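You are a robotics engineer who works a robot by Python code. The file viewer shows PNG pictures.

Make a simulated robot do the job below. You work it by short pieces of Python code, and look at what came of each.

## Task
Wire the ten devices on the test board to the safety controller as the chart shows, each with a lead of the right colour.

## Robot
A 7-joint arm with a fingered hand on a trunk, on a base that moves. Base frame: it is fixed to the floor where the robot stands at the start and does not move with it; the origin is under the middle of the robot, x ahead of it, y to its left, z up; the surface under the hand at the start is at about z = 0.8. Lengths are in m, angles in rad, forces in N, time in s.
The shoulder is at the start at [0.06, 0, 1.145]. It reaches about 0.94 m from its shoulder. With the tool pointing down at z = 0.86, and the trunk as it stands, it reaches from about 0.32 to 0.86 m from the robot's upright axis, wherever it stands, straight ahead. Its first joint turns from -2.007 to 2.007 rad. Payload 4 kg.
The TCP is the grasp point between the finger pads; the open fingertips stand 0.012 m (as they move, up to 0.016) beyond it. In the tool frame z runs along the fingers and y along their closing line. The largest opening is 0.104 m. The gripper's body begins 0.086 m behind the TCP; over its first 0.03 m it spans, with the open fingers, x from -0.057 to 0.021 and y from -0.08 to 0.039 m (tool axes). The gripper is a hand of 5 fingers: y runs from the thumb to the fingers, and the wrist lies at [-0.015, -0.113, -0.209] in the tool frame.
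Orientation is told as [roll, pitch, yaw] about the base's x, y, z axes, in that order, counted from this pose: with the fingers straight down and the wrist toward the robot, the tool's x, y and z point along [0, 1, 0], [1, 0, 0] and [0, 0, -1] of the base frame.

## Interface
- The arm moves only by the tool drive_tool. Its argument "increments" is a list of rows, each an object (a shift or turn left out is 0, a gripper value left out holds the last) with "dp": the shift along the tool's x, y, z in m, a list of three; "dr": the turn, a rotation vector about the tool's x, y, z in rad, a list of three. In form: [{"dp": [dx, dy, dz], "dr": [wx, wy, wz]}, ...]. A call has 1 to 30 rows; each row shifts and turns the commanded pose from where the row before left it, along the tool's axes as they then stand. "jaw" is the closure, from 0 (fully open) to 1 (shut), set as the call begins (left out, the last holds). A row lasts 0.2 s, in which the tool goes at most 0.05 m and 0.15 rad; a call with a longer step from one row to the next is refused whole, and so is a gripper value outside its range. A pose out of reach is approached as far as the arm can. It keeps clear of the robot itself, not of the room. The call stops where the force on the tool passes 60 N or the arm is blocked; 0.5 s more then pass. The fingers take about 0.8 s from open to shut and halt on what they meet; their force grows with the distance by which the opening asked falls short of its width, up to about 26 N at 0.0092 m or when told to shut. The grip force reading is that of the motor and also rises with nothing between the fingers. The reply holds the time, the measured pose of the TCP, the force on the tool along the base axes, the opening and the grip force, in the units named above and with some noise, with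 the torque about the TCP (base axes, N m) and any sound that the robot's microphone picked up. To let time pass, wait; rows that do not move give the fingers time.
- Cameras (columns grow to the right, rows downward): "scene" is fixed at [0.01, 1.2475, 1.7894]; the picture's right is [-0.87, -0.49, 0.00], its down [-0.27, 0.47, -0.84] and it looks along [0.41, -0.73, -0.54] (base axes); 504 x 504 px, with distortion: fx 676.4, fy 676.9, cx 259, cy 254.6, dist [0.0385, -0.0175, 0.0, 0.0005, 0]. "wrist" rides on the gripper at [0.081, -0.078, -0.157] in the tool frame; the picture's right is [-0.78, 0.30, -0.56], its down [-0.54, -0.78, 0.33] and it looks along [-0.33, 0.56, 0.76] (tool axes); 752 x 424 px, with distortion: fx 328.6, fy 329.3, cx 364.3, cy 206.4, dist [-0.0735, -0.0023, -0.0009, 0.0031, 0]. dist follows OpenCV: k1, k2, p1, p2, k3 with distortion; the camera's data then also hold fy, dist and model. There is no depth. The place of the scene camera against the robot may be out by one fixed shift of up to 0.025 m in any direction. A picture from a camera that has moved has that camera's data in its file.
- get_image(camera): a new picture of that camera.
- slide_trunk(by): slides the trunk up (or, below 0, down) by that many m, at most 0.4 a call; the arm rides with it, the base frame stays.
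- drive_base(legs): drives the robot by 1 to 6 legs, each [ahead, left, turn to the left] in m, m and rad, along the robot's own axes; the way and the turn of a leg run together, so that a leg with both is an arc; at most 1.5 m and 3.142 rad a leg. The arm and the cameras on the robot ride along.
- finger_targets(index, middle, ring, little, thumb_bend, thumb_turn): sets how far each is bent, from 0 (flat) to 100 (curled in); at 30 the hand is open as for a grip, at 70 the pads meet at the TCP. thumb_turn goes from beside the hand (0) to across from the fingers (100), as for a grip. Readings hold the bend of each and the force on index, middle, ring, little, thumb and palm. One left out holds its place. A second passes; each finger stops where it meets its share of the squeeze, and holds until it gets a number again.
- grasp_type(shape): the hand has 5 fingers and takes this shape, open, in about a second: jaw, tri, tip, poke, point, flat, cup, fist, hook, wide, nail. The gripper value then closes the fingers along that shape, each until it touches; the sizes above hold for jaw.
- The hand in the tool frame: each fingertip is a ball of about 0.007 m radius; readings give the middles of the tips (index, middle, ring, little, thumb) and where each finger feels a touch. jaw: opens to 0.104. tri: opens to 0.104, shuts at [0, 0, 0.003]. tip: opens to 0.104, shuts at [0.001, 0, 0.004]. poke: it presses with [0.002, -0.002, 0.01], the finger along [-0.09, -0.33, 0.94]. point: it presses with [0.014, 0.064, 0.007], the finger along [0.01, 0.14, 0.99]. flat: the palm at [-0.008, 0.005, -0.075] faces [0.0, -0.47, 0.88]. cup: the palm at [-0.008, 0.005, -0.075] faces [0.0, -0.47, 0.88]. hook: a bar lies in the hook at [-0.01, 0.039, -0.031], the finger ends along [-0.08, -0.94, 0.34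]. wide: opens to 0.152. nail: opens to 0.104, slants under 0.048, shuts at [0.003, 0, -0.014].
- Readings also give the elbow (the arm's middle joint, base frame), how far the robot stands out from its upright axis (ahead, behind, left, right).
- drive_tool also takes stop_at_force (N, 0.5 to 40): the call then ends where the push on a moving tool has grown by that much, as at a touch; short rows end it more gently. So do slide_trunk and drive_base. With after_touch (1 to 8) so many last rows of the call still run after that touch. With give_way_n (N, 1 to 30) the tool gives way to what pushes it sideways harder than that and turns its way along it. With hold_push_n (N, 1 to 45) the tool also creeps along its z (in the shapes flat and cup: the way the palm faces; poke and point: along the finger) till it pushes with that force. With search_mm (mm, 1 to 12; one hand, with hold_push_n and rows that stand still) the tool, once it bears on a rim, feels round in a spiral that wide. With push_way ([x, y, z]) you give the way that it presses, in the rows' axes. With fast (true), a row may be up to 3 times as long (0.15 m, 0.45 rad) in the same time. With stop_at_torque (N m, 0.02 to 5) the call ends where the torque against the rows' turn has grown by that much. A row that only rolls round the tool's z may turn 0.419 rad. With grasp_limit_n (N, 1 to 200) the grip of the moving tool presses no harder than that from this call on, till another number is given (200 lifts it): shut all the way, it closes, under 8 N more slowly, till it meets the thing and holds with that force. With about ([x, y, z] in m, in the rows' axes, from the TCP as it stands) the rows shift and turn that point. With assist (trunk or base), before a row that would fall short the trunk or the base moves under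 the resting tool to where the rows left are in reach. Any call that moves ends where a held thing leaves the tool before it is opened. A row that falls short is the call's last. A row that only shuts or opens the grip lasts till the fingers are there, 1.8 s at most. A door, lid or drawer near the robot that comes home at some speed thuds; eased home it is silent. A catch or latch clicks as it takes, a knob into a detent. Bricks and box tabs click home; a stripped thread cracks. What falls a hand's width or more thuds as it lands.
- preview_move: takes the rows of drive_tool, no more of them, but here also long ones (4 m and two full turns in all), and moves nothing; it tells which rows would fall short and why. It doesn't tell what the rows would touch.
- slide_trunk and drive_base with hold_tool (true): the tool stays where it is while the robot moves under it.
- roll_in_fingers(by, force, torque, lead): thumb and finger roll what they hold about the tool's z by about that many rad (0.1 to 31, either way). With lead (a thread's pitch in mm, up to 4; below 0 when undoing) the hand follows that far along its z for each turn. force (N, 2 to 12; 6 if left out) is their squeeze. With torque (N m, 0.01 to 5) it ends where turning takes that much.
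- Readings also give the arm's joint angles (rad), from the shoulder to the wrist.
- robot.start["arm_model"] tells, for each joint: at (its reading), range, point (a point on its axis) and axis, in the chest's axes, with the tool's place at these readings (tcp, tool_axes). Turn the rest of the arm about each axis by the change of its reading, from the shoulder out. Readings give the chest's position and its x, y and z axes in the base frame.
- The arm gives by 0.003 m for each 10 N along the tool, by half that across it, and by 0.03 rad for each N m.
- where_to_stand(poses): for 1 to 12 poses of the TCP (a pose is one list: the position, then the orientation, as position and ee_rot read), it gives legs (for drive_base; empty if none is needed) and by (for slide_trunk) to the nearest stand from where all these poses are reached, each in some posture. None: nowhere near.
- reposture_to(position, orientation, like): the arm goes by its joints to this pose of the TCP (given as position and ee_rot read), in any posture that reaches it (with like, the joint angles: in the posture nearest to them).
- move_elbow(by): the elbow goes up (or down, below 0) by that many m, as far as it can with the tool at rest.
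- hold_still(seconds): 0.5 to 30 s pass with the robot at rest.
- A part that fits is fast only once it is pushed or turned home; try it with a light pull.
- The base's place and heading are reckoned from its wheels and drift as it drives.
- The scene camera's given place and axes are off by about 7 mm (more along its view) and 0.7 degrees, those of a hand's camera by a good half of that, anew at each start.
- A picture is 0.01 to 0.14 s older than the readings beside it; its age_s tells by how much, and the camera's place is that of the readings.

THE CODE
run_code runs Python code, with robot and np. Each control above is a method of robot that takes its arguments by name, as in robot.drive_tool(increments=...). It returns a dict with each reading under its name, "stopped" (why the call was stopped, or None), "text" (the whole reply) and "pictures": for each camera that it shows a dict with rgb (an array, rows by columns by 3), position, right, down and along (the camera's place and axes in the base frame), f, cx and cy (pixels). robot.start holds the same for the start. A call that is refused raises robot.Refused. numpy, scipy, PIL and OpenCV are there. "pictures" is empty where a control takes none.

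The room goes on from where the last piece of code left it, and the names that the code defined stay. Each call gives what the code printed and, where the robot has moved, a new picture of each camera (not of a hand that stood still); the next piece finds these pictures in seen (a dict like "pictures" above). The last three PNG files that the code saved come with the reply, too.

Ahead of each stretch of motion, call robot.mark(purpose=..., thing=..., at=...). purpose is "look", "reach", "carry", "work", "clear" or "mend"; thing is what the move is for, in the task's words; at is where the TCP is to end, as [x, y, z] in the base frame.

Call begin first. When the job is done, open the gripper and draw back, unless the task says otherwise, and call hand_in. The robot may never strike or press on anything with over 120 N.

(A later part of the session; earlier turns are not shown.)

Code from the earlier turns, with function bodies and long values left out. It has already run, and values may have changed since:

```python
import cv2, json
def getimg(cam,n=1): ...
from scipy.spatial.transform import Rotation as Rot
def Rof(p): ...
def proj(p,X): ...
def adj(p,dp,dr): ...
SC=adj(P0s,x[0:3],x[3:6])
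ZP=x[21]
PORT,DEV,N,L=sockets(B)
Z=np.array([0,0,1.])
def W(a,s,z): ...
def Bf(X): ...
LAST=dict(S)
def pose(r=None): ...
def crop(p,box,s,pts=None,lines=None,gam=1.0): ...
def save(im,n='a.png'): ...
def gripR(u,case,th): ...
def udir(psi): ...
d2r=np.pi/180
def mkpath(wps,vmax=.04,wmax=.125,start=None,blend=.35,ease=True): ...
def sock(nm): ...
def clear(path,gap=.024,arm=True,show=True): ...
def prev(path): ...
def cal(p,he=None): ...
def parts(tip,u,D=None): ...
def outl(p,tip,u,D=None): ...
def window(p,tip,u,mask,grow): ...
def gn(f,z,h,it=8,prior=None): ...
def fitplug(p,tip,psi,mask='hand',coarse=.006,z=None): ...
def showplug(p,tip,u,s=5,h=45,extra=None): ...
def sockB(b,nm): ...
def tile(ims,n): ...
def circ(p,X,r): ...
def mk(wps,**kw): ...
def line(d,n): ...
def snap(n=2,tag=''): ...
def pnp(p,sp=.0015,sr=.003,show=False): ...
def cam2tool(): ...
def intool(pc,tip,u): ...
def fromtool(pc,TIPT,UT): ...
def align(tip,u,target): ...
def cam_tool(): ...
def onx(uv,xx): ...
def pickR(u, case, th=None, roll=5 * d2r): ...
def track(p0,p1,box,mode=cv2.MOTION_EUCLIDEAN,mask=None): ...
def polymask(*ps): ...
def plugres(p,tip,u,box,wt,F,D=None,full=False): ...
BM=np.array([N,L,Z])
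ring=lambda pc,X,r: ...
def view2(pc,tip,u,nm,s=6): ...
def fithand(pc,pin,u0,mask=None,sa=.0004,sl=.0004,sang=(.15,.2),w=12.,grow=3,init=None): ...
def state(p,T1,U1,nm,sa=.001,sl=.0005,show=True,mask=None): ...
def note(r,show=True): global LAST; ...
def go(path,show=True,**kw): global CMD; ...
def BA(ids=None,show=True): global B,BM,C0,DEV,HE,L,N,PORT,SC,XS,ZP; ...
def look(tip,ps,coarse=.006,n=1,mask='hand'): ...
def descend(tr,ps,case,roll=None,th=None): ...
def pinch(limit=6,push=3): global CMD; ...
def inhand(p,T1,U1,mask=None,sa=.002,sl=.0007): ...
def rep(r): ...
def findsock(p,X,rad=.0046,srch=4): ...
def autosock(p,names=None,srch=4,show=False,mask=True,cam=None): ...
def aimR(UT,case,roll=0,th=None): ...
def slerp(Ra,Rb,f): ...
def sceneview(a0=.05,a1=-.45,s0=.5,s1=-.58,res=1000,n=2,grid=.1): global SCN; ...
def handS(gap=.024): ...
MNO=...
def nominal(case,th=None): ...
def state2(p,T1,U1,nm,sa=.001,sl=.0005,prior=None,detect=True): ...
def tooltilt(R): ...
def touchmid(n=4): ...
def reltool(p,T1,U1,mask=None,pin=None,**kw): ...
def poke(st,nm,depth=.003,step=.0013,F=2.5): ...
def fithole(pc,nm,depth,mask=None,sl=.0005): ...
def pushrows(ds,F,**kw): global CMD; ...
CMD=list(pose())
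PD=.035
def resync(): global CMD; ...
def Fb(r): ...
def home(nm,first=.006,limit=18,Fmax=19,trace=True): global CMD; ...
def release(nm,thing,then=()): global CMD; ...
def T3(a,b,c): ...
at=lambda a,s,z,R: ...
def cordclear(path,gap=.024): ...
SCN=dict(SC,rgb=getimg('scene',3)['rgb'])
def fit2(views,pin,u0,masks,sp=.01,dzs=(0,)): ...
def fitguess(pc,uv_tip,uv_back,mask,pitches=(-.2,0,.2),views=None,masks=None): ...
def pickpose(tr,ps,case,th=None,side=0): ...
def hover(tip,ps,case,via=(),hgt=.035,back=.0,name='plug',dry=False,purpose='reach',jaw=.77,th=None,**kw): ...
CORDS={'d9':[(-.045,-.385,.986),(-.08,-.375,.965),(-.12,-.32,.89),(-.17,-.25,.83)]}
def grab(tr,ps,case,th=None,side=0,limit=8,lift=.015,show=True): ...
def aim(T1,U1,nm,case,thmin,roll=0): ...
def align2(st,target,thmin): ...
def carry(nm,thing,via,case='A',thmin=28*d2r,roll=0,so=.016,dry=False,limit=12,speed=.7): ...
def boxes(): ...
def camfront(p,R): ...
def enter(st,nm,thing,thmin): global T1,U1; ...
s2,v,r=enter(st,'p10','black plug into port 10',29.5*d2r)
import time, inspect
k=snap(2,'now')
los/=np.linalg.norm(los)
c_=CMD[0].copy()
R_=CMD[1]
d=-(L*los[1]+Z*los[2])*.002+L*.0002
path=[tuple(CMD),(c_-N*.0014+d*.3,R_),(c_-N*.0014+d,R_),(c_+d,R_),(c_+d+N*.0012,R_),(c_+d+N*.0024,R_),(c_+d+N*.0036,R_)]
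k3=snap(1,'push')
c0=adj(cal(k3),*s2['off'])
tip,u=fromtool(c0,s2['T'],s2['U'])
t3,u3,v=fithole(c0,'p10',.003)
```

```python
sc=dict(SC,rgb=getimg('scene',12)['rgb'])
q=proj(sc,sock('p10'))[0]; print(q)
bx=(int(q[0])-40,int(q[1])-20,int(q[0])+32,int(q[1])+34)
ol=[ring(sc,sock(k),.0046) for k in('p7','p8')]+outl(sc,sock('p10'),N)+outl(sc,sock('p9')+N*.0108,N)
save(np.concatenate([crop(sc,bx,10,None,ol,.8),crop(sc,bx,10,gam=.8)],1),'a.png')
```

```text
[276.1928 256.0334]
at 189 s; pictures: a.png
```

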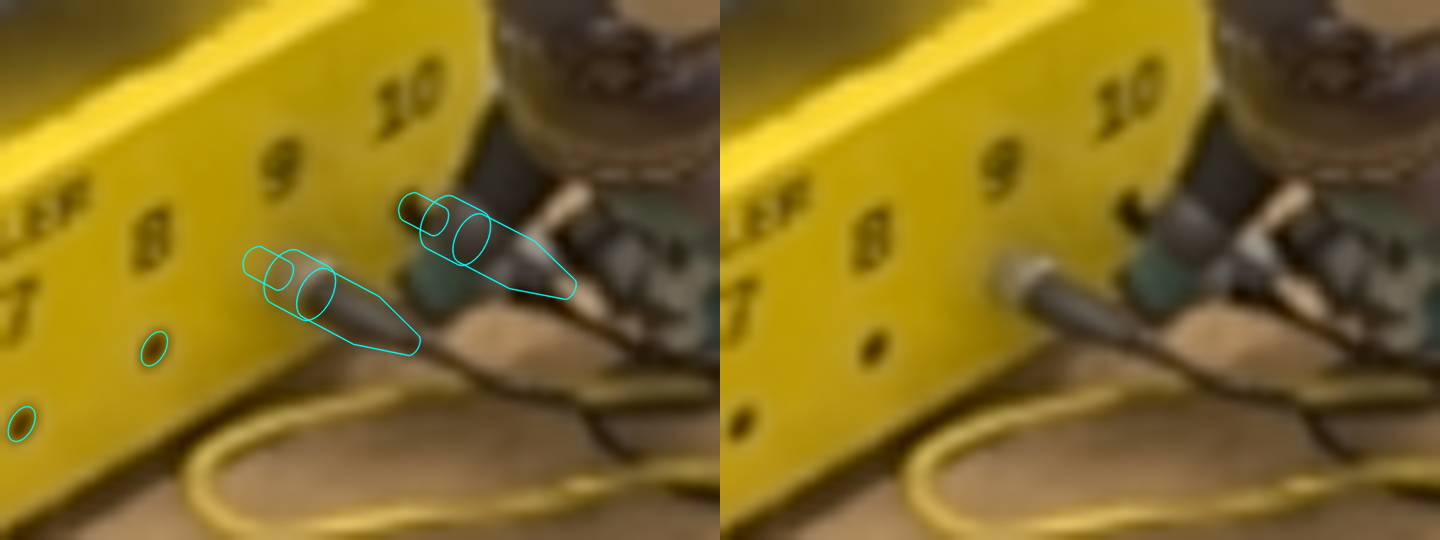

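```python
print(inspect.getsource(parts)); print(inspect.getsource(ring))
def cyl(tip,u,d0,d1,r0,r1=None,n=24):
    e1=np.cross(u,Z); e1/=np.linalg.norm(e1); e2=np.cross(u,e1); t=np.linspace(0,2*np.pi,n,endpoint=False); c=np.outer(np.cos(t),e1)+np.outer(np.sin(t),e2)
    return np.r_[tip-u*d0+c*r0,tip-u*d1+c*(r0 if r1 is None else r1)]
def rast(cam,X,box,off,ss=16):
    x0,y0,x1,y1=box; m=np.zeros(((y1-y0)*ss,(x1-x0)*ss),np.uint8); q=proj(cam,X)+off; h=cv2.convexHull(q.astype(np.float32))[:,0]
    cv2.fillConvexPoly(m,np.round((((h-[x0,y0]+.5)*ss)-.5)*16).astype(np.int32),255,cv2.LINE_AA,4); return m.astype(np.float32)/255
def down(m,sig,ss=16):
    m=cv2.GaussianBlur(m,(0,0),sig*ss); return cv2.resize(m,None,fx=1/ss,fy=1/ss,interpolation=cv2.INTER_AREA)
def lum(im): return im.astype(float)@np.array([.299,.587,.114])
def scenef(n=12):
    return dict(SC,rgb=np.mean([robot.get_image(camera='scene')['pictures']['scene']['rgb'] for i in range(n)],0))
def holefit(sc,nm,r=.0046):
    q=proj(sc,sock(nm))[0]; box=(int(q[0])-4,int(q[1])-4,int(q[0])+6,int(q[1])+6); Y=lum(sc['rgb'][box[1]:box[3],box[0]:box[2]]); yy,xx=np.mgrid[:10,:10]
    def f(v,full=False):
        c=down(rast(sc,cyl(sock(nm),N,0,0,r),box,v[:2]),v[2]); A=np.stack([c,1-c,(1-c)*xx,(1-c)*yy],-1).reshape(-1,4); co=np.linalg.lstsq(A,Y.ravel(),rcond=None)[0]
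        return co if full else A@co-Y.ravel()
    v,rms=gn(f,[0,0,.6],[.1,.1,.05]); return v,rms,f(v,True)
sc=scenef()
for k in ['p%d'%i for i in range(1,9)]+['d%d'%i for i in range(9)]:
    v,rms,co=holefit(sc,k); print(k,v.round(2),round(rms,1),co.round(0))
```

```text
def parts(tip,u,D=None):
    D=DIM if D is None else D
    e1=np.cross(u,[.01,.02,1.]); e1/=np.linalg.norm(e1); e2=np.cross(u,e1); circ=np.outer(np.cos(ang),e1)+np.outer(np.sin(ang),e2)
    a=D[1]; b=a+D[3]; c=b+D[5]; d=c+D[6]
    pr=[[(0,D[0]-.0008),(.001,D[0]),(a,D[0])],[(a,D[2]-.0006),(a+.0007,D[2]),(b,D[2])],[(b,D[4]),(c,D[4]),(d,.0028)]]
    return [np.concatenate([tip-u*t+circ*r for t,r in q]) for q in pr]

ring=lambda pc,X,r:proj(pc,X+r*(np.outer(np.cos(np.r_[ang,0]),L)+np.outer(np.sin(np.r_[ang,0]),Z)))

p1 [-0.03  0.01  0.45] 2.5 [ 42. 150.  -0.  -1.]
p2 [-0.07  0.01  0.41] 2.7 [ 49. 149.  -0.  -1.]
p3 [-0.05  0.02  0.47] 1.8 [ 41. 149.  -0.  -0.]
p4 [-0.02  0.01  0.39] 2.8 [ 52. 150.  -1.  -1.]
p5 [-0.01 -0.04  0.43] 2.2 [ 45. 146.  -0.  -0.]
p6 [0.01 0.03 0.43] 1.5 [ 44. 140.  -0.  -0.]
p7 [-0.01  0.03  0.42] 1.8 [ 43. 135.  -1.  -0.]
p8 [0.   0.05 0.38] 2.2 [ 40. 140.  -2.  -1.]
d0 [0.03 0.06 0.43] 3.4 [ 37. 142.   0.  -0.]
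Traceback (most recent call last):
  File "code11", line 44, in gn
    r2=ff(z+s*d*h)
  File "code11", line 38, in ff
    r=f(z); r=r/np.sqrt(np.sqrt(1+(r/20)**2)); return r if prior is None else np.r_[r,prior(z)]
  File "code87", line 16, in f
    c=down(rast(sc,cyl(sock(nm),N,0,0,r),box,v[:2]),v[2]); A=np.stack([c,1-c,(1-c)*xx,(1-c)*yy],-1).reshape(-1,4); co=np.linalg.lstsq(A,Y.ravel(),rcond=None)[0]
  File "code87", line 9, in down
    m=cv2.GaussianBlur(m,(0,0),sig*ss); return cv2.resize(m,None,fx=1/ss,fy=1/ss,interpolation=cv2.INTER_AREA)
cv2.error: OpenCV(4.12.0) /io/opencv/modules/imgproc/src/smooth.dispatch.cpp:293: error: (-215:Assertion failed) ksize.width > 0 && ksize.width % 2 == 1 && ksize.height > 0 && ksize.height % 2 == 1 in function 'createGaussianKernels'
at 189 s; pictures: none, as the robot has not moved
```

```python
def pinz(sc,nm,tip,u,los,vis=.0075,show=True,rng=np.arange(-.005,.0051,.0005),sig=.43,hole=None):
    """cost of sliding the held plug along the wrist camera's line of sight, judged in the scene picture"""
    X=sock(nm); q=proj(sc,np.array([X,tip-u*vis])); lo=np.floor(q.min(0)-4).astype(int); hi=np.ceil(q.max(0)+5).astype(int); box=(lo[0],lo[1],hi[0],hi[1])
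    Y=lum(sc['rgb'][box[1]:box[3],box[0]:box[2]]); yy,xx=np.mgrid[box[1]:box[3],box[0]:box[2]].astype(float); off=np.zeros(2)
    # pixels used: near the hole or the pin's front, short of the nut
    e=proj(sc,np.array([tip-u*vis+Z*.004,tip-u*vis-Z*.004,tip,tip-u*vis])); ax=e[3]-e[2]; ax/=np.linalg.norm(ax)
    al=(xx-e[3][0])*ax[0]+(yy-e[3][1])*ax[1]; cr=(xx-e[3][0])*-ax[1]+(yy-e[3][1])*ax[0]
    a0=(q[0]-e[3])@ax; wt=(al<.3)&(al>a0-3.5)&(np.abs(cr)<4.2)
    H=rast(sc,cyl(X,N,0,0,.0046),box,off); out=[]; ims=[]
    for t in rng:
        tp=tip+los/los[2]*t; dep=max(0,(tp-X)@N)
        P=rast(sc,np.r_[cyl(tp,u,dep,dep,.0039 if dep>.0008 else .0033),cyl(tp,u,max(dep,.001),.0108,.0039)],box,off); Nn=rast(sc,cyl(tp,u,.0108,.04,.0074),box,off)
        cN=down(Nn,sig); cP=down(P*(1-Nn),sig); cH=down(H*(1-P)*(1-Nn),sig); bg=1-cN-cP-cH
        A=np.stack([bg,bg*al,bg*cr,cP,cH,cN],-1)[wt]; pr=np.diag([0,.3,.3,.3,.5,.1]); b=np.r_[Y[wt],pr@[0,0,0,25,42 if hole is None else hole,90]]; A=np.r_[A,pr]
        co=np.linalg.lstsq(A,b,rcond=None)[0]; out.append(np.sqrt(np.mean((A@co-b)**2))); ims.append(np.stack([bg,bg*al,bg*cr,cP,cH,cN],-1)@co)
    out=np.array(out); i=out.argmin(); t=rng[i]
    if 0<i<len(rng)-1: c=out[i-1:i+2]**2; t+=(rng[1]-rng[0])*.5*(c[0]-c[2])/(c[0]-2*c[1]+c[2])
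    tp=tip+los/los[2]*t
    if show: print('scene: shift %.1f'%(t*1000),'tip-socket',((Bf(tp)-Bf(X))*1000).round(1),'rms',out[max(0,i-4):i+5:2].round(1))
    im=np.concatenate([Y,Y*wt,ims[i]*wt],1); pinz.im=cv2.resize(np.repeat(np.clip(im*1.4,0,255).astype(np.uint8)[...,None],3,2),None,fx=20,fy=20,interpolation=cv2.INTER_NEAREST)
    return tp,out[i]
los=c0['position']-t3
tp,_=pinz(sc,'p10',t3,u3,los); save(pinz.im,'a.png')
tp,_=pinz(sc,'p10',t3,u3,los,vis=.005)
```

```text
scene: shift -2.7 tip-socket [ 0.7 -0.2 -2.7] rms [6.2 4.9 4.5 5.6 7.8]
scene: shift -2.9 tip-socket [ 0.8 -0.2 -2.9] rms [5.3 3.9 2.9 3.8 5.8]
at 189 s; pictures: a.png
```

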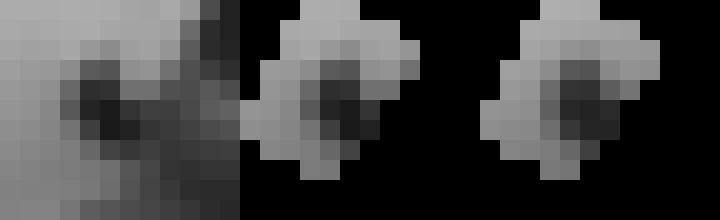

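```python
c_=CMD[0].copy(); R_=CMD[1]
d=Z*.0028+L*.0001
path=[tuple(CMD),(c_-N*.0012+d*.3,R_),(c_-N*.0012+d,R_),(c_+d,R_),(c_+d+N*.0013,R_),(c_+d+N*.0026,R_),(c_+d+N*.0039,R_)]
r=go(path,stop_at_force=4)
k3=snap(1,'push'); c0=adj(cal(k3),*s2['off']); tip,u=fromtool(c0,s2['T'],s2['U']); print('rigid prediction',((Bf(tip)-Bf(sock('p10')))*1000).round(1))
t3,u3,v=fithole(c0,'p10',.003); save(view2(c0,t3,u3,'p10',5),'a.png')
```

```text
t 190.6 B [ -25.6 -206.3  830. ] F [-2.2  0.1 -0.6] gap 0.0071 ff [10.0, 0.1, 0.1, 0.0, 10.2]  touch [(0, [2.6, 6.3, -12.7]), (4, [1.9, -8.0, -14.1])] 
rigid prediction [ 5.1 -0.6  3.6]
depth 4.1  side 0.5  yaw 1.8 pitch 5.3 rms 6.6
at 191 s; pictures: scene, wrist, a.png
```

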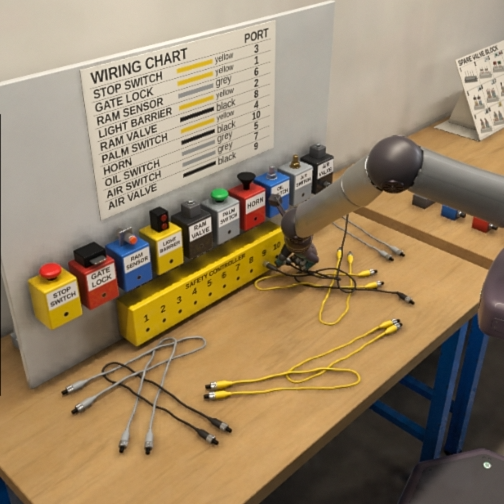

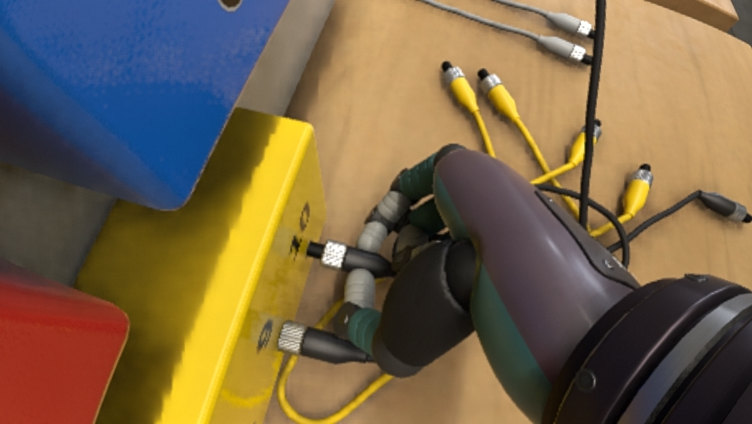

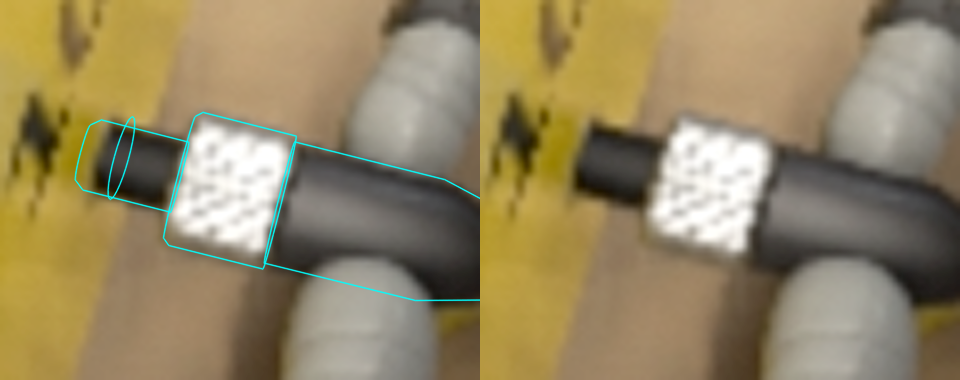

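```python
r=go(line(Z*.0018+N*.001,2))
ok=home('p10',first=.006); print(ok)
k3=snap(1,'home'); c0=adj(cal(k3),*s2['off']); t3,u3,v=fithole(c0,'p10',.010); save(view2(c0,t3,u3,'p10',5),'a.png')
```

```text
t 191.4 B [ -25.3 -205.2  830.3] F [-3.7  0.2 -0.4] gap 0.0071 ff [12.4, 0.0, 0.0, 0.0, 13.2]  touch [(0, [3.2, 5.6, -12.5]), (4, [2.5, -9.2, -13.0])] 
  push t 192.6 B [ -23.4 -206.9  830.3] F [-8.7  0.6 -0.2] ff [17.4, 0.0] 18.1 x 0.0042 0.0009  
  push t 193.7 B [ -17.9 -207.6  830.7] F [-9.8 -0.4 -1.6] ff [18.0, 0.0] 19.0 x 0.0042 0.0005  SNAP
True
depth 10.1  side 0.5  yaw 2.6 pitch 0.9 rms 6.4
at 194 s; pictures: scene, wrist, a.png
```

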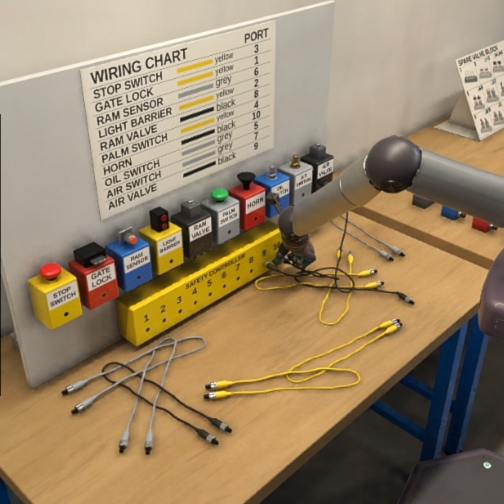

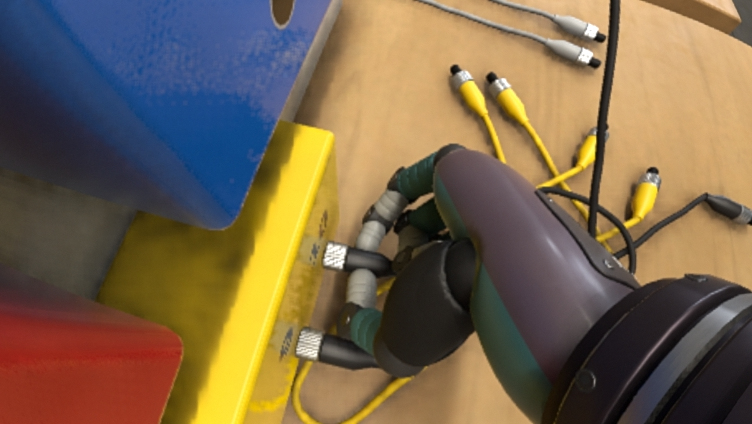

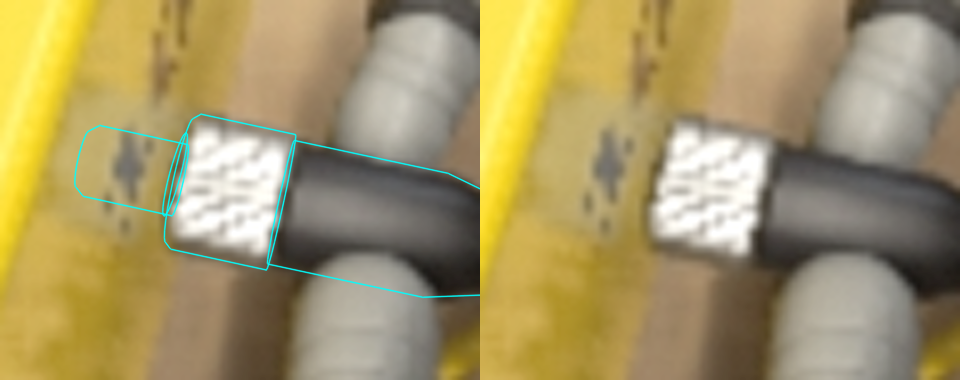

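```python
print([ (j['range']) for j in robot.start['arm_model']['joints']] if 'joints' in robot.start['arm_model'] else robot.start['arm_model'])
print(LAST['joint angles'],LAST['trunk travel'],LAST['chest position'])
print(CORDS)
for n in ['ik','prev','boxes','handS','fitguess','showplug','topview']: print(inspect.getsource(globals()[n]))
save(sceneview(a0=.05,a1=-.45,s0=.05,s1=-.58,res=1800,n=6,grid=.05),'a.png')
```

```text
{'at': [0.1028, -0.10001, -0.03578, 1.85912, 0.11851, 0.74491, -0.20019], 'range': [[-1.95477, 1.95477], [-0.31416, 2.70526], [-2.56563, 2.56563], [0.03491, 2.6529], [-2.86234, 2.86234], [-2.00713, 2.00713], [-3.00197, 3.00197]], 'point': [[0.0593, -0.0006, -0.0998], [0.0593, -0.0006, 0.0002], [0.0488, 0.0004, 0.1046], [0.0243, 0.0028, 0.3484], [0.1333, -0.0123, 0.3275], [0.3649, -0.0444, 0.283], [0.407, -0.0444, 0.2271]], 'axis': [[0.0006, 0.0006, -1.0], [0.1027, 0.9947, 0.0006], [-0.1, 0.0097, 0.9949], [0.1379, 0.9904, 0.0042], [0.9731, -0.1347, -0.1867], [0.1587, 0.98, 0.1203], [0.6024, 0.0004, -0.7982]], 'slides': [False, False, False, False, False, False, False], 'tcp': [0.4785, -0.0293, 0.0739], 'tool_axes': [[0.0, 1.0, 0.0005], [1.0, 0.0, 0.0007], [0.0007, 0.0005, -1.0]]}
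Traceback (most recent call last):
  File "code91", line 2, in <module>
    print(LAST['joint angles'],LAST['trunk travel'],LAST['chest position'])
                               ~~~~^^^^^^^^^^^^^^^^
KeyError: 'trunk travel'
at 194 s; pictures: none, as the robot has not moved
```

```python
print(LAST['joint angles'],LAST['chest position'],[k for k in LAST])
print(CORDS)
save(sceneview(a0=.05,a1=-.45,s0=.05,s1=-.58,res=1800,n=6,grid=.05),'a.png')
```

```text
[-0.559, 1.211, -0.649, 1.407, -0.033, 0.55, 2.461] [0.0012, 0.0022, 1.1421] ['stopped', 'text', 't', 'position', 'ee_rot', 'ft_force', 'mean force', 'moment', 'finger_gap', 'grip_force', 'shape', 'bend', 'finger forces', 'fingertips', 'touch', 'joint angles', 'elbow', "joints allow a turn about the tool's z of", 'trunk travel left (down, up)', 'robot x, y, heading', 'stands out', 'chest position', 'chest axes', 'heard', 'pictures']
{'d9': [(-0.045, -0.385, 0.986), (-0.08, -0.375, 0.965), (-0.12, -0.32, 0.89), (-0.17, -0.25, 0.83)]}
at 194 s; pictures: a.png
```

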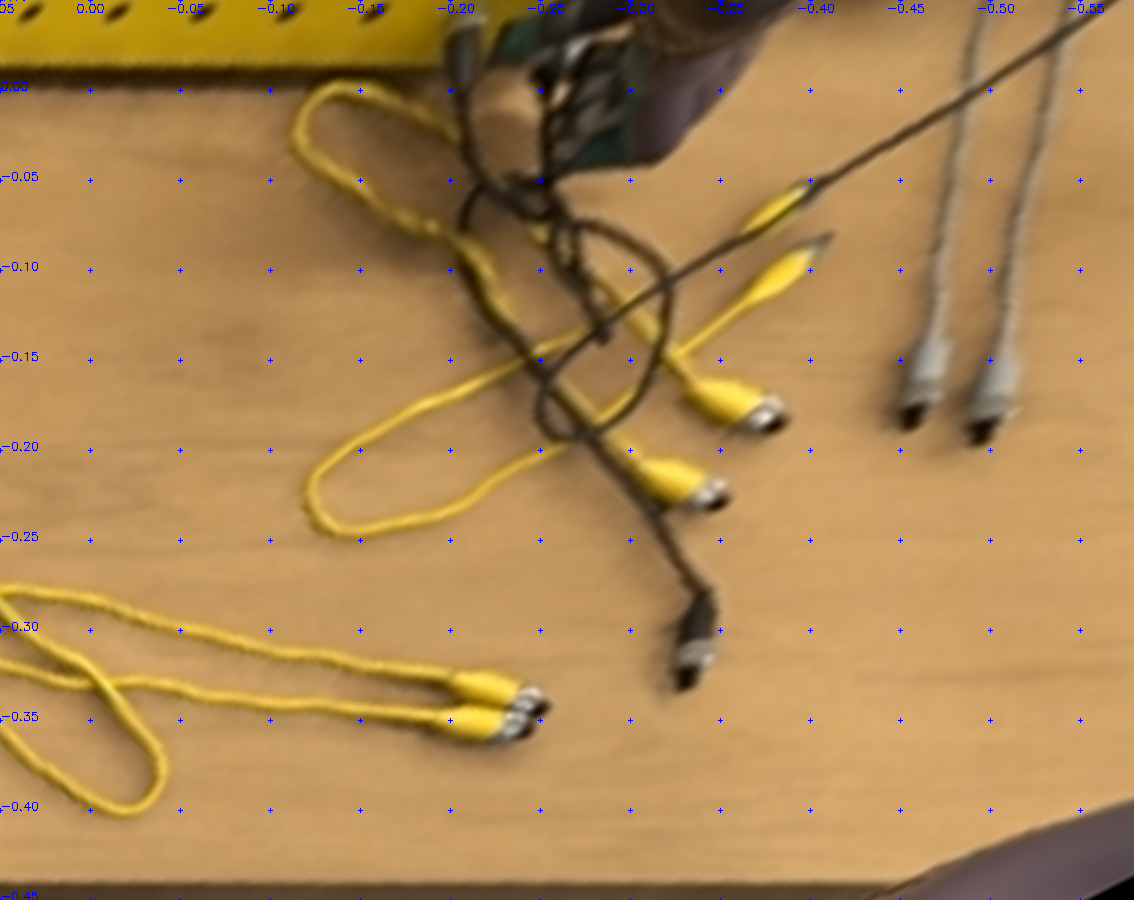

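```python
def gripyaw(ps,th=26*d2r,case='A'): return gripR(udir(ps),case,th)
def tohover(tip,ps,case='A',th=26*d2r,hgt=.035):
    pg,Rg=pickpose(np.array([tip[0],tip[1],ZP]),ps,case,th); return pg+Z*hgt,Rg
def relpath(then=(),up=.022,back=.008):
    c_=pose()[0]-N*.0012; path=[(c_,CMD[1])]*3+[(c_+Z*.002,CMD[1])]
    return path+mkpath([(c_+Z*up-N*back,CMD[1],.4)]+list(then),start=path[-1])[1:]
tipg=W(-.332,-.328,ZP); psg=165*d2r
t_,ps_,rms=fitplug(SCN,tipg,psg,mask=None,coarse=.004); print(Bf(t_),ps_/d2r,rms); save(showplug(SCN,t_,udir(ps_),8,25),'a.png')
ph,Rh=tohover(tipg,psg)
then=[(W(-.075,-.195,.895),gripyaw(10*d2r,29*d2r),.8),(W(-.20,-.22,.915),gripyaw(80*d2r),1.),(W(-.285,-.32,.875),gripyaw(150*d2r),1.),(ph,Rh,.7)]
path=relpath(then); clear(path); cordclear(path); prev(path[:1]+path[4:34])
```

```text
[-0.3345 -0.3257  0.8076] 170.9131936277048 4.429451531872677
rows 33 near(d,row,sphere/52): {'ctrl': (0.015, 0, 0), 'dev': (0.0, 0, 50), 'knobs': (0.016, 3, 50), 'p9': (0.004, 2, 3)} ik 0.0 q [ 0.31  1.02 -0.37  1.84 -2.12 -1.2   0.82]
   cords {}
preview: every row is in reach
fingertips at the last pose, as now bent (base frame): [[0.366, -0.073, 0.842], [0.388, -0.099, 0.878], [0.401, -0.109, 0.876], [0.411, -0.116, 0.876], [0.359, -0.095, 0.842]]
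at 194 s; pictures: scene, wrist, a.png
```

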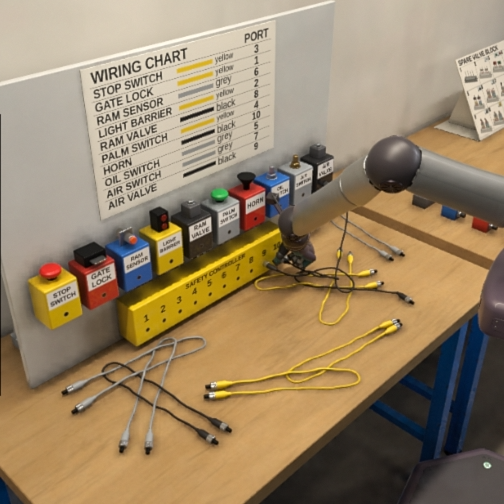

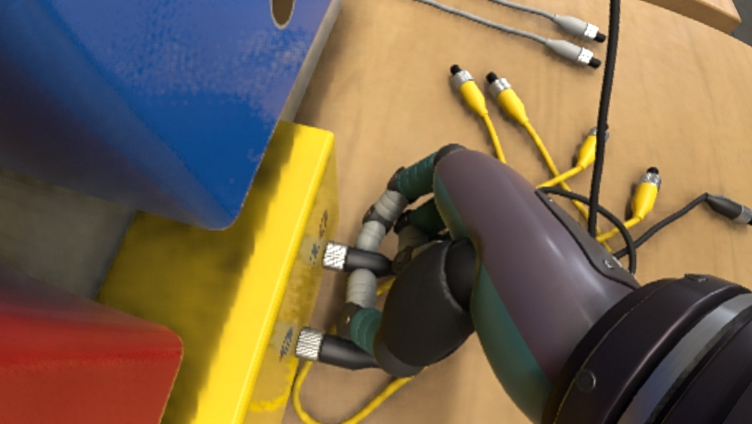

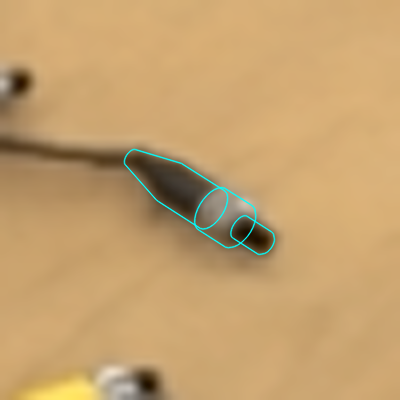

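```python
r=release('p10','black lead plug in port 10')
kk=snap(1,'after release')
tipg,psg=t_,ps_
via=[(W(-.075,-.195,.895),gripyaw(10*d2r,29*d2r),.8),(W(-.20,-.22,.915),gripyaw(80*d2r),1.),(W(-.285,-.32,.875),gripyaw(155*d2r),1.)]
hover(tipg,psg,'A',via=via,name='other plug of the black lead in port 10',th=26*d2r)
p,pc,tip,ps,tr=look(tipg,psg,coarse=.006,mask=MNO)
save(showplug(pc,tip,udir(ps)),'a.png'); save(crop(kk,(250,200,410,400),4,gam=.8),'b.png')
```

```text
unloaded F [-2.1  1.2 -0.6]
t 196.9 B [ -27.9 -206.9  853.6] F [0.1 0.8 0.7] gap 0.026 ff [0.0, 0.0, 0.1, 0.0, 0.0]  
rows 29 near(d,row,sphere/52): {'ctrl': (0.024, 0, 0), 'dev': (0.01, 0, 50), 'knobs': (0.022, 0, 50), 'p9': (0.022, 0, 1), 'p10': (0.012, 0, 7)} ik 0.0 q [ 0.28  1.02 -0.36  1.82 -2.18 -1.2   0.8 ]
   cords {}
t 203.5 B [-301.4 -329.   828.8] F [ 0.1 -0.2 -0.3] gap 0.0247 ff [0.0, 0.0, 0.0, 0.0, 0.1]  
pnp 6 shift [0.49 1.47 0.29] turn [-0.3 -0.6 -1.2] rms px 0.03
plug [-0.3347 -0.3253  0.8076] 169.9 5.5
at 204 s; pictures: scene, wrist, a.png, b.png
```

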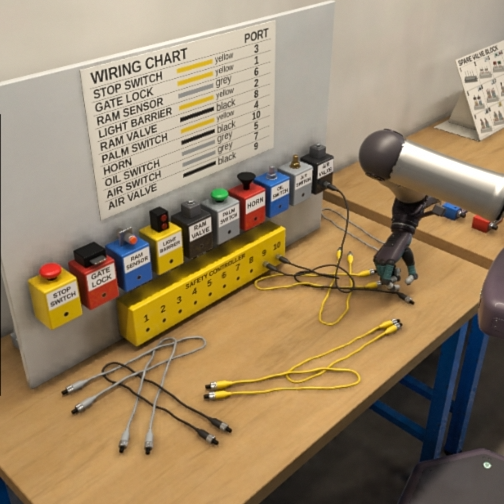

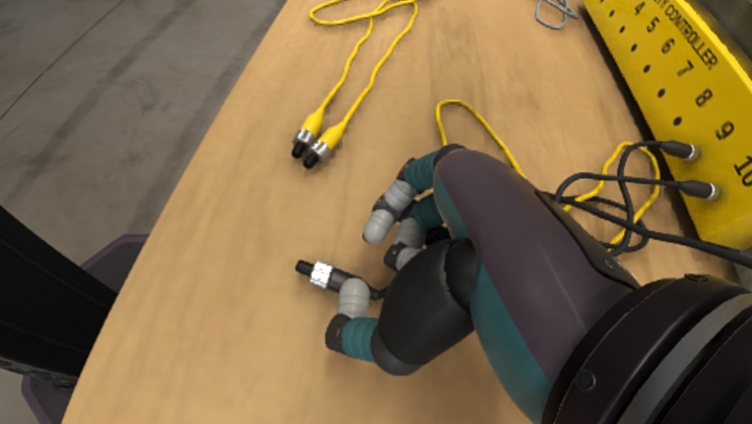

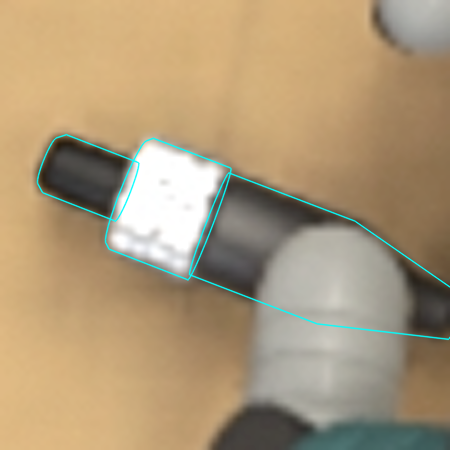

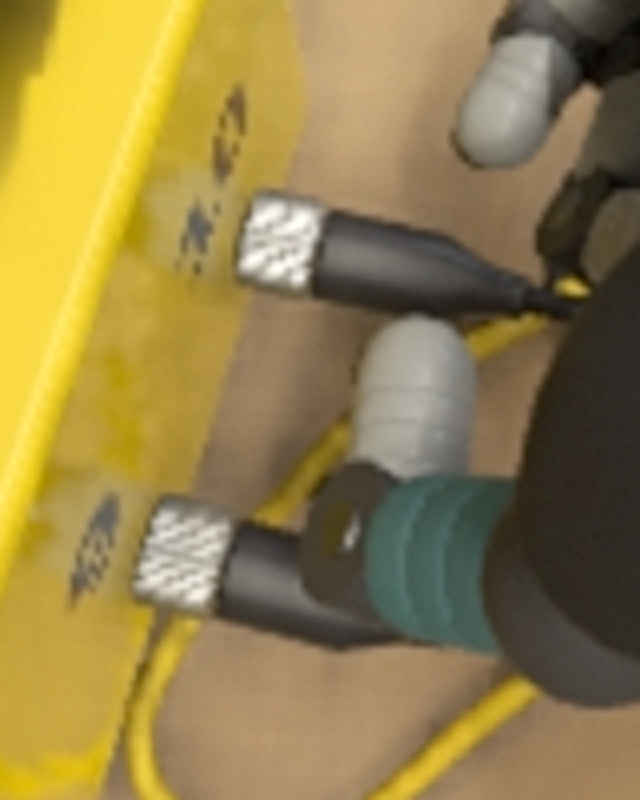

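```python
T1,U1=grab(tr,ps,'A',th=26*d2r)
print(LAST['joint angles'])
save(sceneview(a0=.05,a1=-.45,s0=.05,s1=-.58,res=1500,n=3,grid=.05),'b.png')
```

```text
t 206.6 B [-303.5 -331.6  794.8] F [-1.1 -0.1  3.1] gap 0.0242 ff [0.1, 0.0, 0.1, 0.0, 0.5]  touch [(4, [-1.8, -21.8, -6.4])] STOP stopped in row 3: the force on the tool changed by as much as was aske
   off by [ 2.5 -1.   1.5] mm 0.005 rad q [-0.133, 1.405, -0.894, 1.789, -1.682, -1.641, 0.597]
   ball heights [808.5 809.4] err [ 0.6 -0.3  1.1]
t 207.5 B [-303.6 -331.3  794.9] F [0.1 0.3 1.7] gap 0.0113 ff [1.8, 0.0, 0.0, 0.0, 1.7]  touch [(0, [3.0, 6.0, -13.6]), (4, [2.9, -9.2, -15.3])] 
      tips [  2.9  11.2 -14.4   2.4 -15.4 -14.9]
t 208.8 B [-304.2 -331.1  809.6] F [-0.2  0.4  0.4] gap 0.0093 ff [5.3, 0.0, 0.0, 0.0, 5.3]  touch [(0, [3.4, 5.8, -13.0]), (4, [3.0, -7.8, -15.1])] 
      tips [  3.9  11.1 -13.3   2.9 -13.9 -15.2]
in hand: pin [  3.9  -1.7 -13.6] yaw -1.9 tilt 27.2 rms 5.8
[-0.145, 1.37, -0.915, 1.81, -1.705, -1.655, 0.606]
at 209 s; pictures: scene, wrist, a.png, b.png
```

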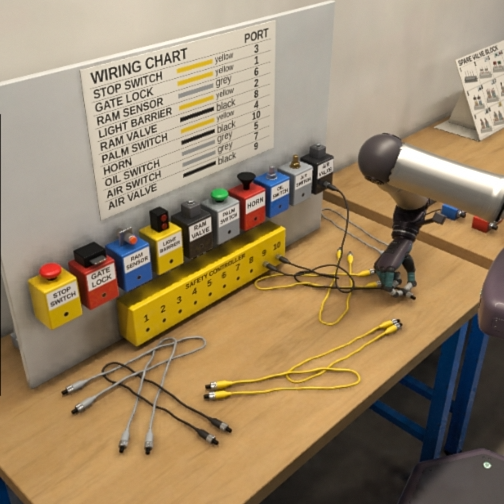

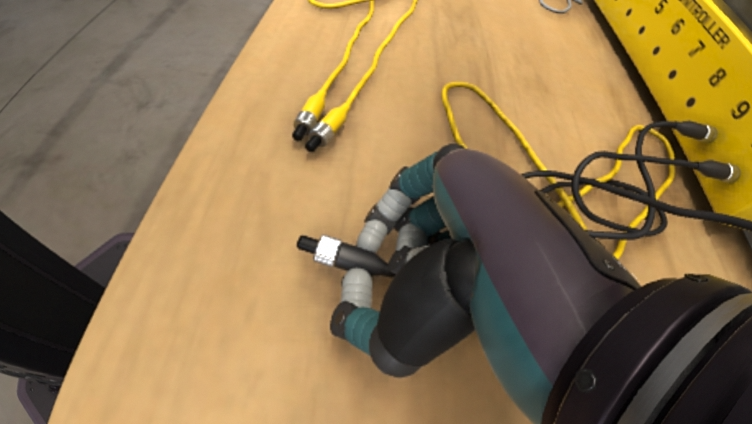

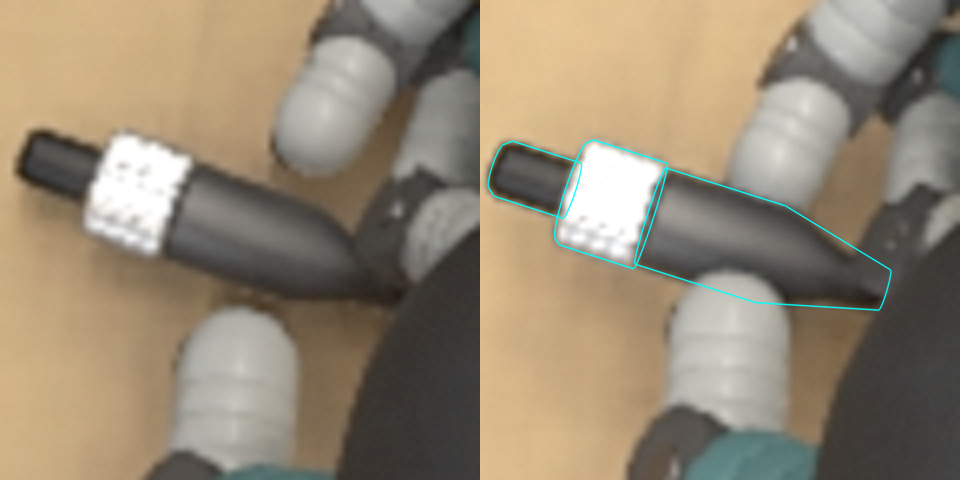

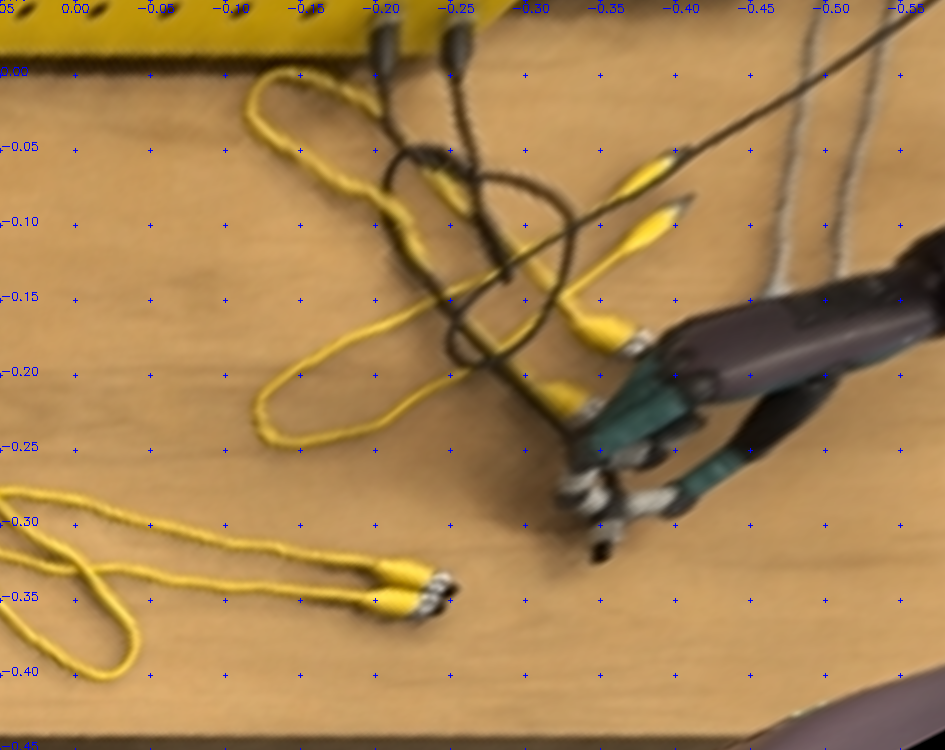

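```python
pi_,Ri=aim(T1,U1,'d6','A',22*d2r); print(Rot.from_matrix(Ri@CMD[1].T).as_rotvec())
via=[(-.295,-.30,.865,.12),(-.25,-.21,.93,.5),(-.16,-.145,.975,.88)]
path=carry('d6','',via,thmin=22*d2r,dry=True)
```

```text
[ 0.0285 -0.0176 -2.998 ]
rows 41 near(d,row,sphere/52): {'dev': (0.018, 41, 0), 'table': (0.015, 0, 7)} ik 0.0 q [-0.22  0.96  0.19  1.21  2.15 -1.28 -0.32]
   cords {}
preview: every row is in reach
fingertips at the last pose, as now bent (base frame): [[0.523, 0.051, 0.982], [0.491, 0.06, 1.014], [0.472, 0.057, 1.014], [0.459, 0.055, 1.013], [0.516, 0.075, 0.984]]
at 209 s; pictures: scene, wrist
```

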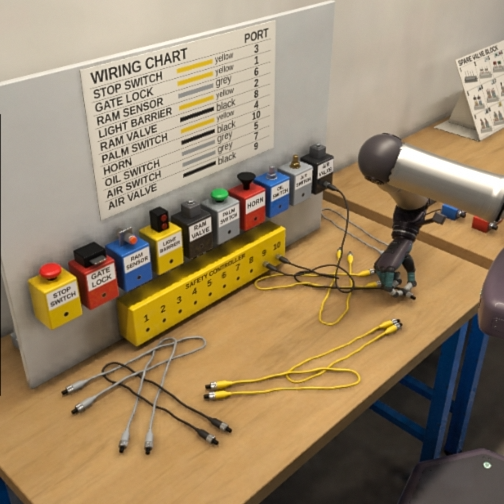

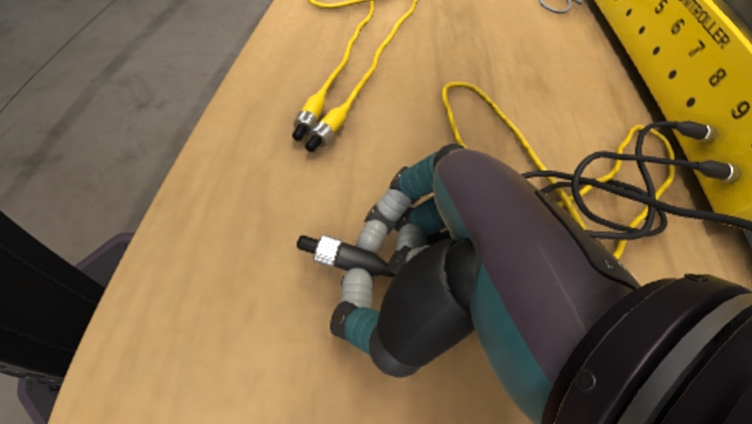

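```python
r=carry('d6','black lead plug to the HORN',via,thmin=22*d2r)
st=state2(snap(2,'pre'),T1,U1,'d6'); save(view2(st['pc'],st['tip'],st['u'],'d6',5),'a.png')
sc=scenef(8); q=proj(sc,sock('d6'))[0]; bx=(int(q[0])-24,int(q[1])-20,int(q[0])+40,int(q[1])+30)
save(np.concatenate([crop(sc['rgb'].astype(np.uint8),bx,10,None,outl(sc,st['tip'],st['u'])+[ring(sc,sock('d6'),.0046)],.8),crop(sc['rgb'].astype(np.uint8),bx,10,gam=.8)],1),'b.png')
```

```text
rows 41 near(d,row,sphere/52): {'dev': (0.018, 41, 0), 'table': (0.015, 0, 7)} ik 0.0 q [-0.22  0.96  0.19  1.21  2.15 -1.28 -0.32]
   cords {}
t 218.0 B [ -49.7 -129.9  971.7] F [-0.   0.5 -0.7] gap 0.0077 ff [5.9, 0.0, 0.0, 0.0, 5.9]  touch [(0, [3.9, 6.1, -12.8]), (4, [3.4, -7.6, -14.5])] 
      tips [  3.9  11.1 -13.3   2.9 -13.9 -15.2]
in hand: pin [  3.9  -2.1 -13.4] yaw -5.8 tilt 23.3 rms 8.6 | tip-socket [-17.3   3.8   1.4] dir [0.995 0.069 0.066] ['p7', 'd5'] cam off [ 0.3 -0.7  0.5]
at 218 s; pictures: scene, wrist, a.png, b.png
```

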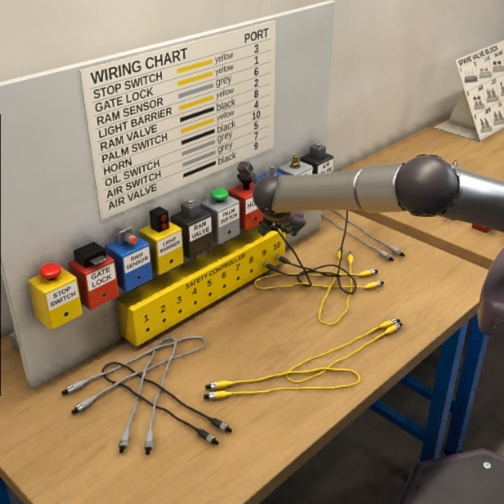

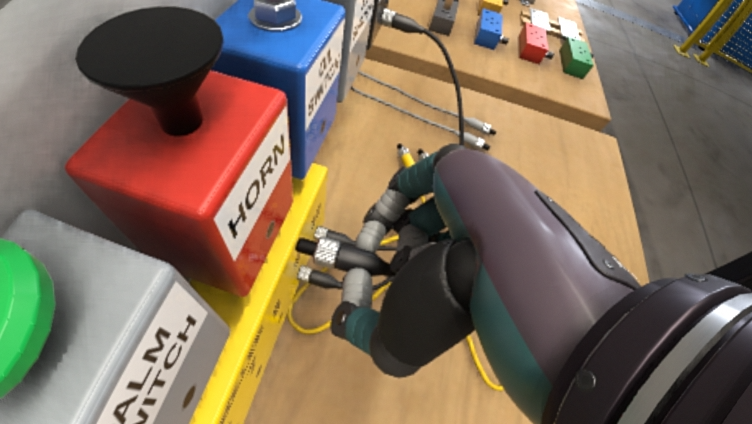

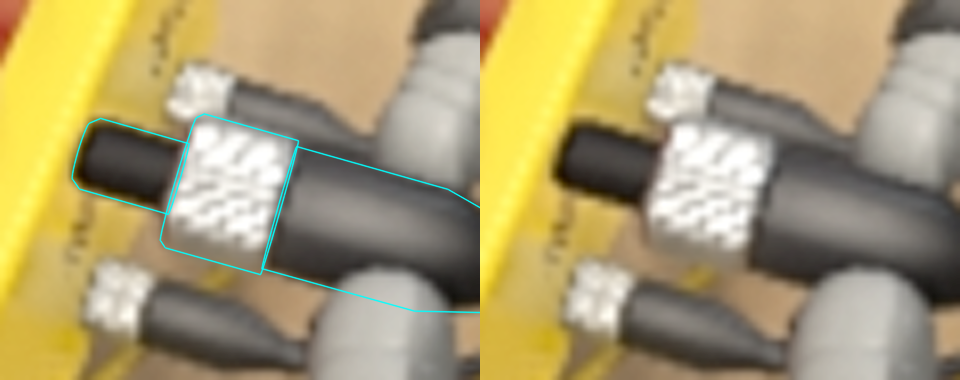

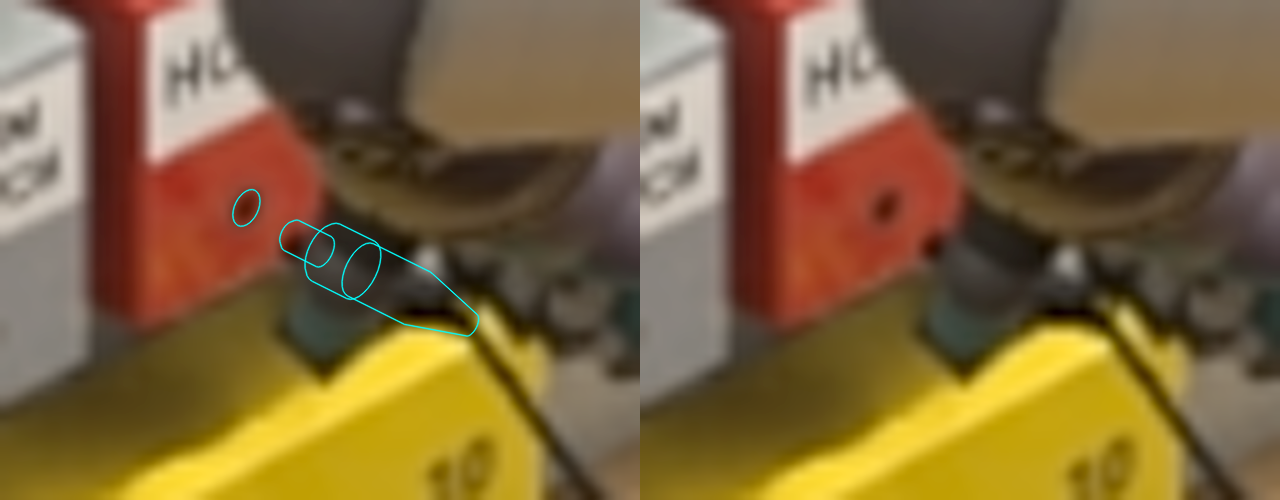

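```python
def zfix(st,nm,vis=.005,n=10,apply=True,lim=.004):
    sc=scenef(n); los=st['pc']['position']-st['tip']
    tp,rms=pinz(sc,nm,st['tip'],st['u'],los,vis=vis)
    q=proj(sc,st['tip'])[0]; bx=(int(q[0])-14,int(q[1])-10,int(q[0])+16,int(q[1])+12); im=sc['rgb'].astype(np.uint8)
    zfix.im=np.concatenate([crop(im,bx,16,None,outl(sc,tp,st['u'])[:2]+[ring(sc,sock(nm),.0046)],.8),crop(im,bx,16,gam=.8)],1)
    s=dict(st); d=tp-st['tip']
    if apply and abs(d[2])<lim:
        s['tip']=tp; Rt=Rof(st['pc'])@Rof(cam_tool()).T; s['T']=st['T']+Rt.T@d; s['dT']=Rt.T@d
    return s
s1=zfix(st,'d6'); save(zfix.im,'a.png'); save(pinz.im,'b.png')
s1=zfix(st,'d6',vis=.004)
```

```text
scene: shift -4.2 tip-socket [-16.5   1.9  -2.8] rms [4.4 4.2 4.7 5.6]
scene: shift -4.4 tip-socket [-16.4   1.8  -3. ] rms [3.8 3.7 4.3]
at 218 s; pictures: a.png, b.png
```

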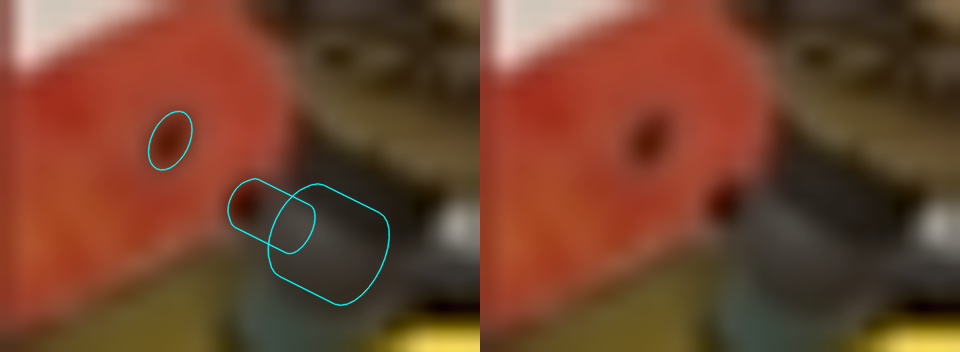

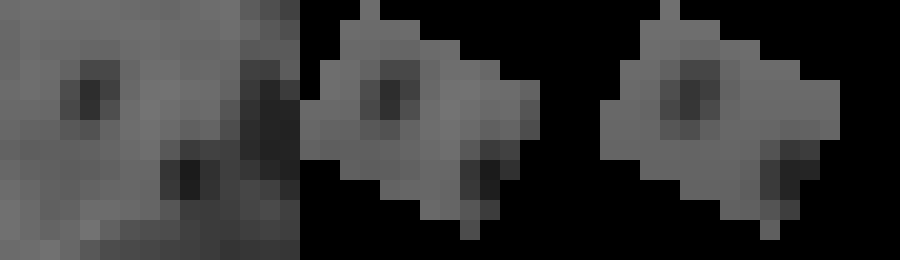

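```python
def shiftst(st,d):
    """move the tip by d (world), the pinch point staying"""
    s=dict(st); Rt=Rof(st['pc'])@Rof(cam_tool()).T; u=st['u']*PD+d; u/=np.linalg.norm(u)
    s['tip']=st['tip']+d; s['u']=u; s['T']=st['T']+Rt.T@d; s['U']=Rt.T@u; return s
def zfix(st,nm,vis=.005,n=10,gain=1.,lim=.0046):
    sc=scenef(n); los=st['pc']['position']-st['tip']
    tp,rms=pinz(sc,nm,st['tip'],st['u'],los,vis=vis)
    q=proj(sc,st['tip'])[0]; bx=(int(q[0])-14,int(q[1])-10,int(q[0])+16,int(q[1])+12); im=sc['rgb'].astype(np.uint8)
    zfix.im=np.concatenate([crop(im,bx,16,None,outl(sc,tp,st['u'])[:2]+[ring(sc,sock(nm),.0046)],.8),crop(im,bx,16,gam=.8)],1)
    d=tp-st['tip']; zfix.rms=rms; zfix.d=d
    return shiftst(st,d*gain) if abs(d[2])<lim else st
s1=zfix(st,'d6',gain=.8); print((BM@s1['u']).round(3))
def near(st,nm,thing,thmin,gap=.0045,vis=.005,gain=1.):
    p_,R_,u_=align2(st,sock(nm)-N*gap,thmin)
    robot.mark(purpose='work',thing=thing,at=[float(v) for v in p_+N*(gap+.0108)])
    r=go(mk([(p_,R_,.25)]),show=False)
    k2=snap(2,'near'); s2=state2(k2,st['T'],st['U'],nm,prior=st['off']); s3=zfix(s2,nm,vis=vis,gain=gain)
    save(np.concatenate([view2(s2['pc'],s2['tip'],s2['u'],nm,5),zfix.im],0),'a.png'); print('dir',(BM@s3['u']).round(3)); return s2,s3
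s2,s3=near(s1,'d6','black lead plug into the HORN',22*d2r)
```

```text
scene: shift -4.2 tip-socket [-16.5   1.9  -2.8] rms [4.4 4.2 4.7 5.6]
[ 0.999  0.026 -0.031]
in hand: pin [  4.   -1.6 -13.4] yaw -6.5 tilt 23.0 rms 10.3 | tip-socket [-5.6  1.4  4.8] dir [0.994 0.057 0.092] [] cam off [ 0.3 -0.7  0.5]
scene: shift -5.0 tip-socket [-4.5 -0.9 -0.2] rms [6.2 6.4 6.8]
dir [0.994 0.057 0.092]
at 219 s; pictures: scene, wrist, a.png
```

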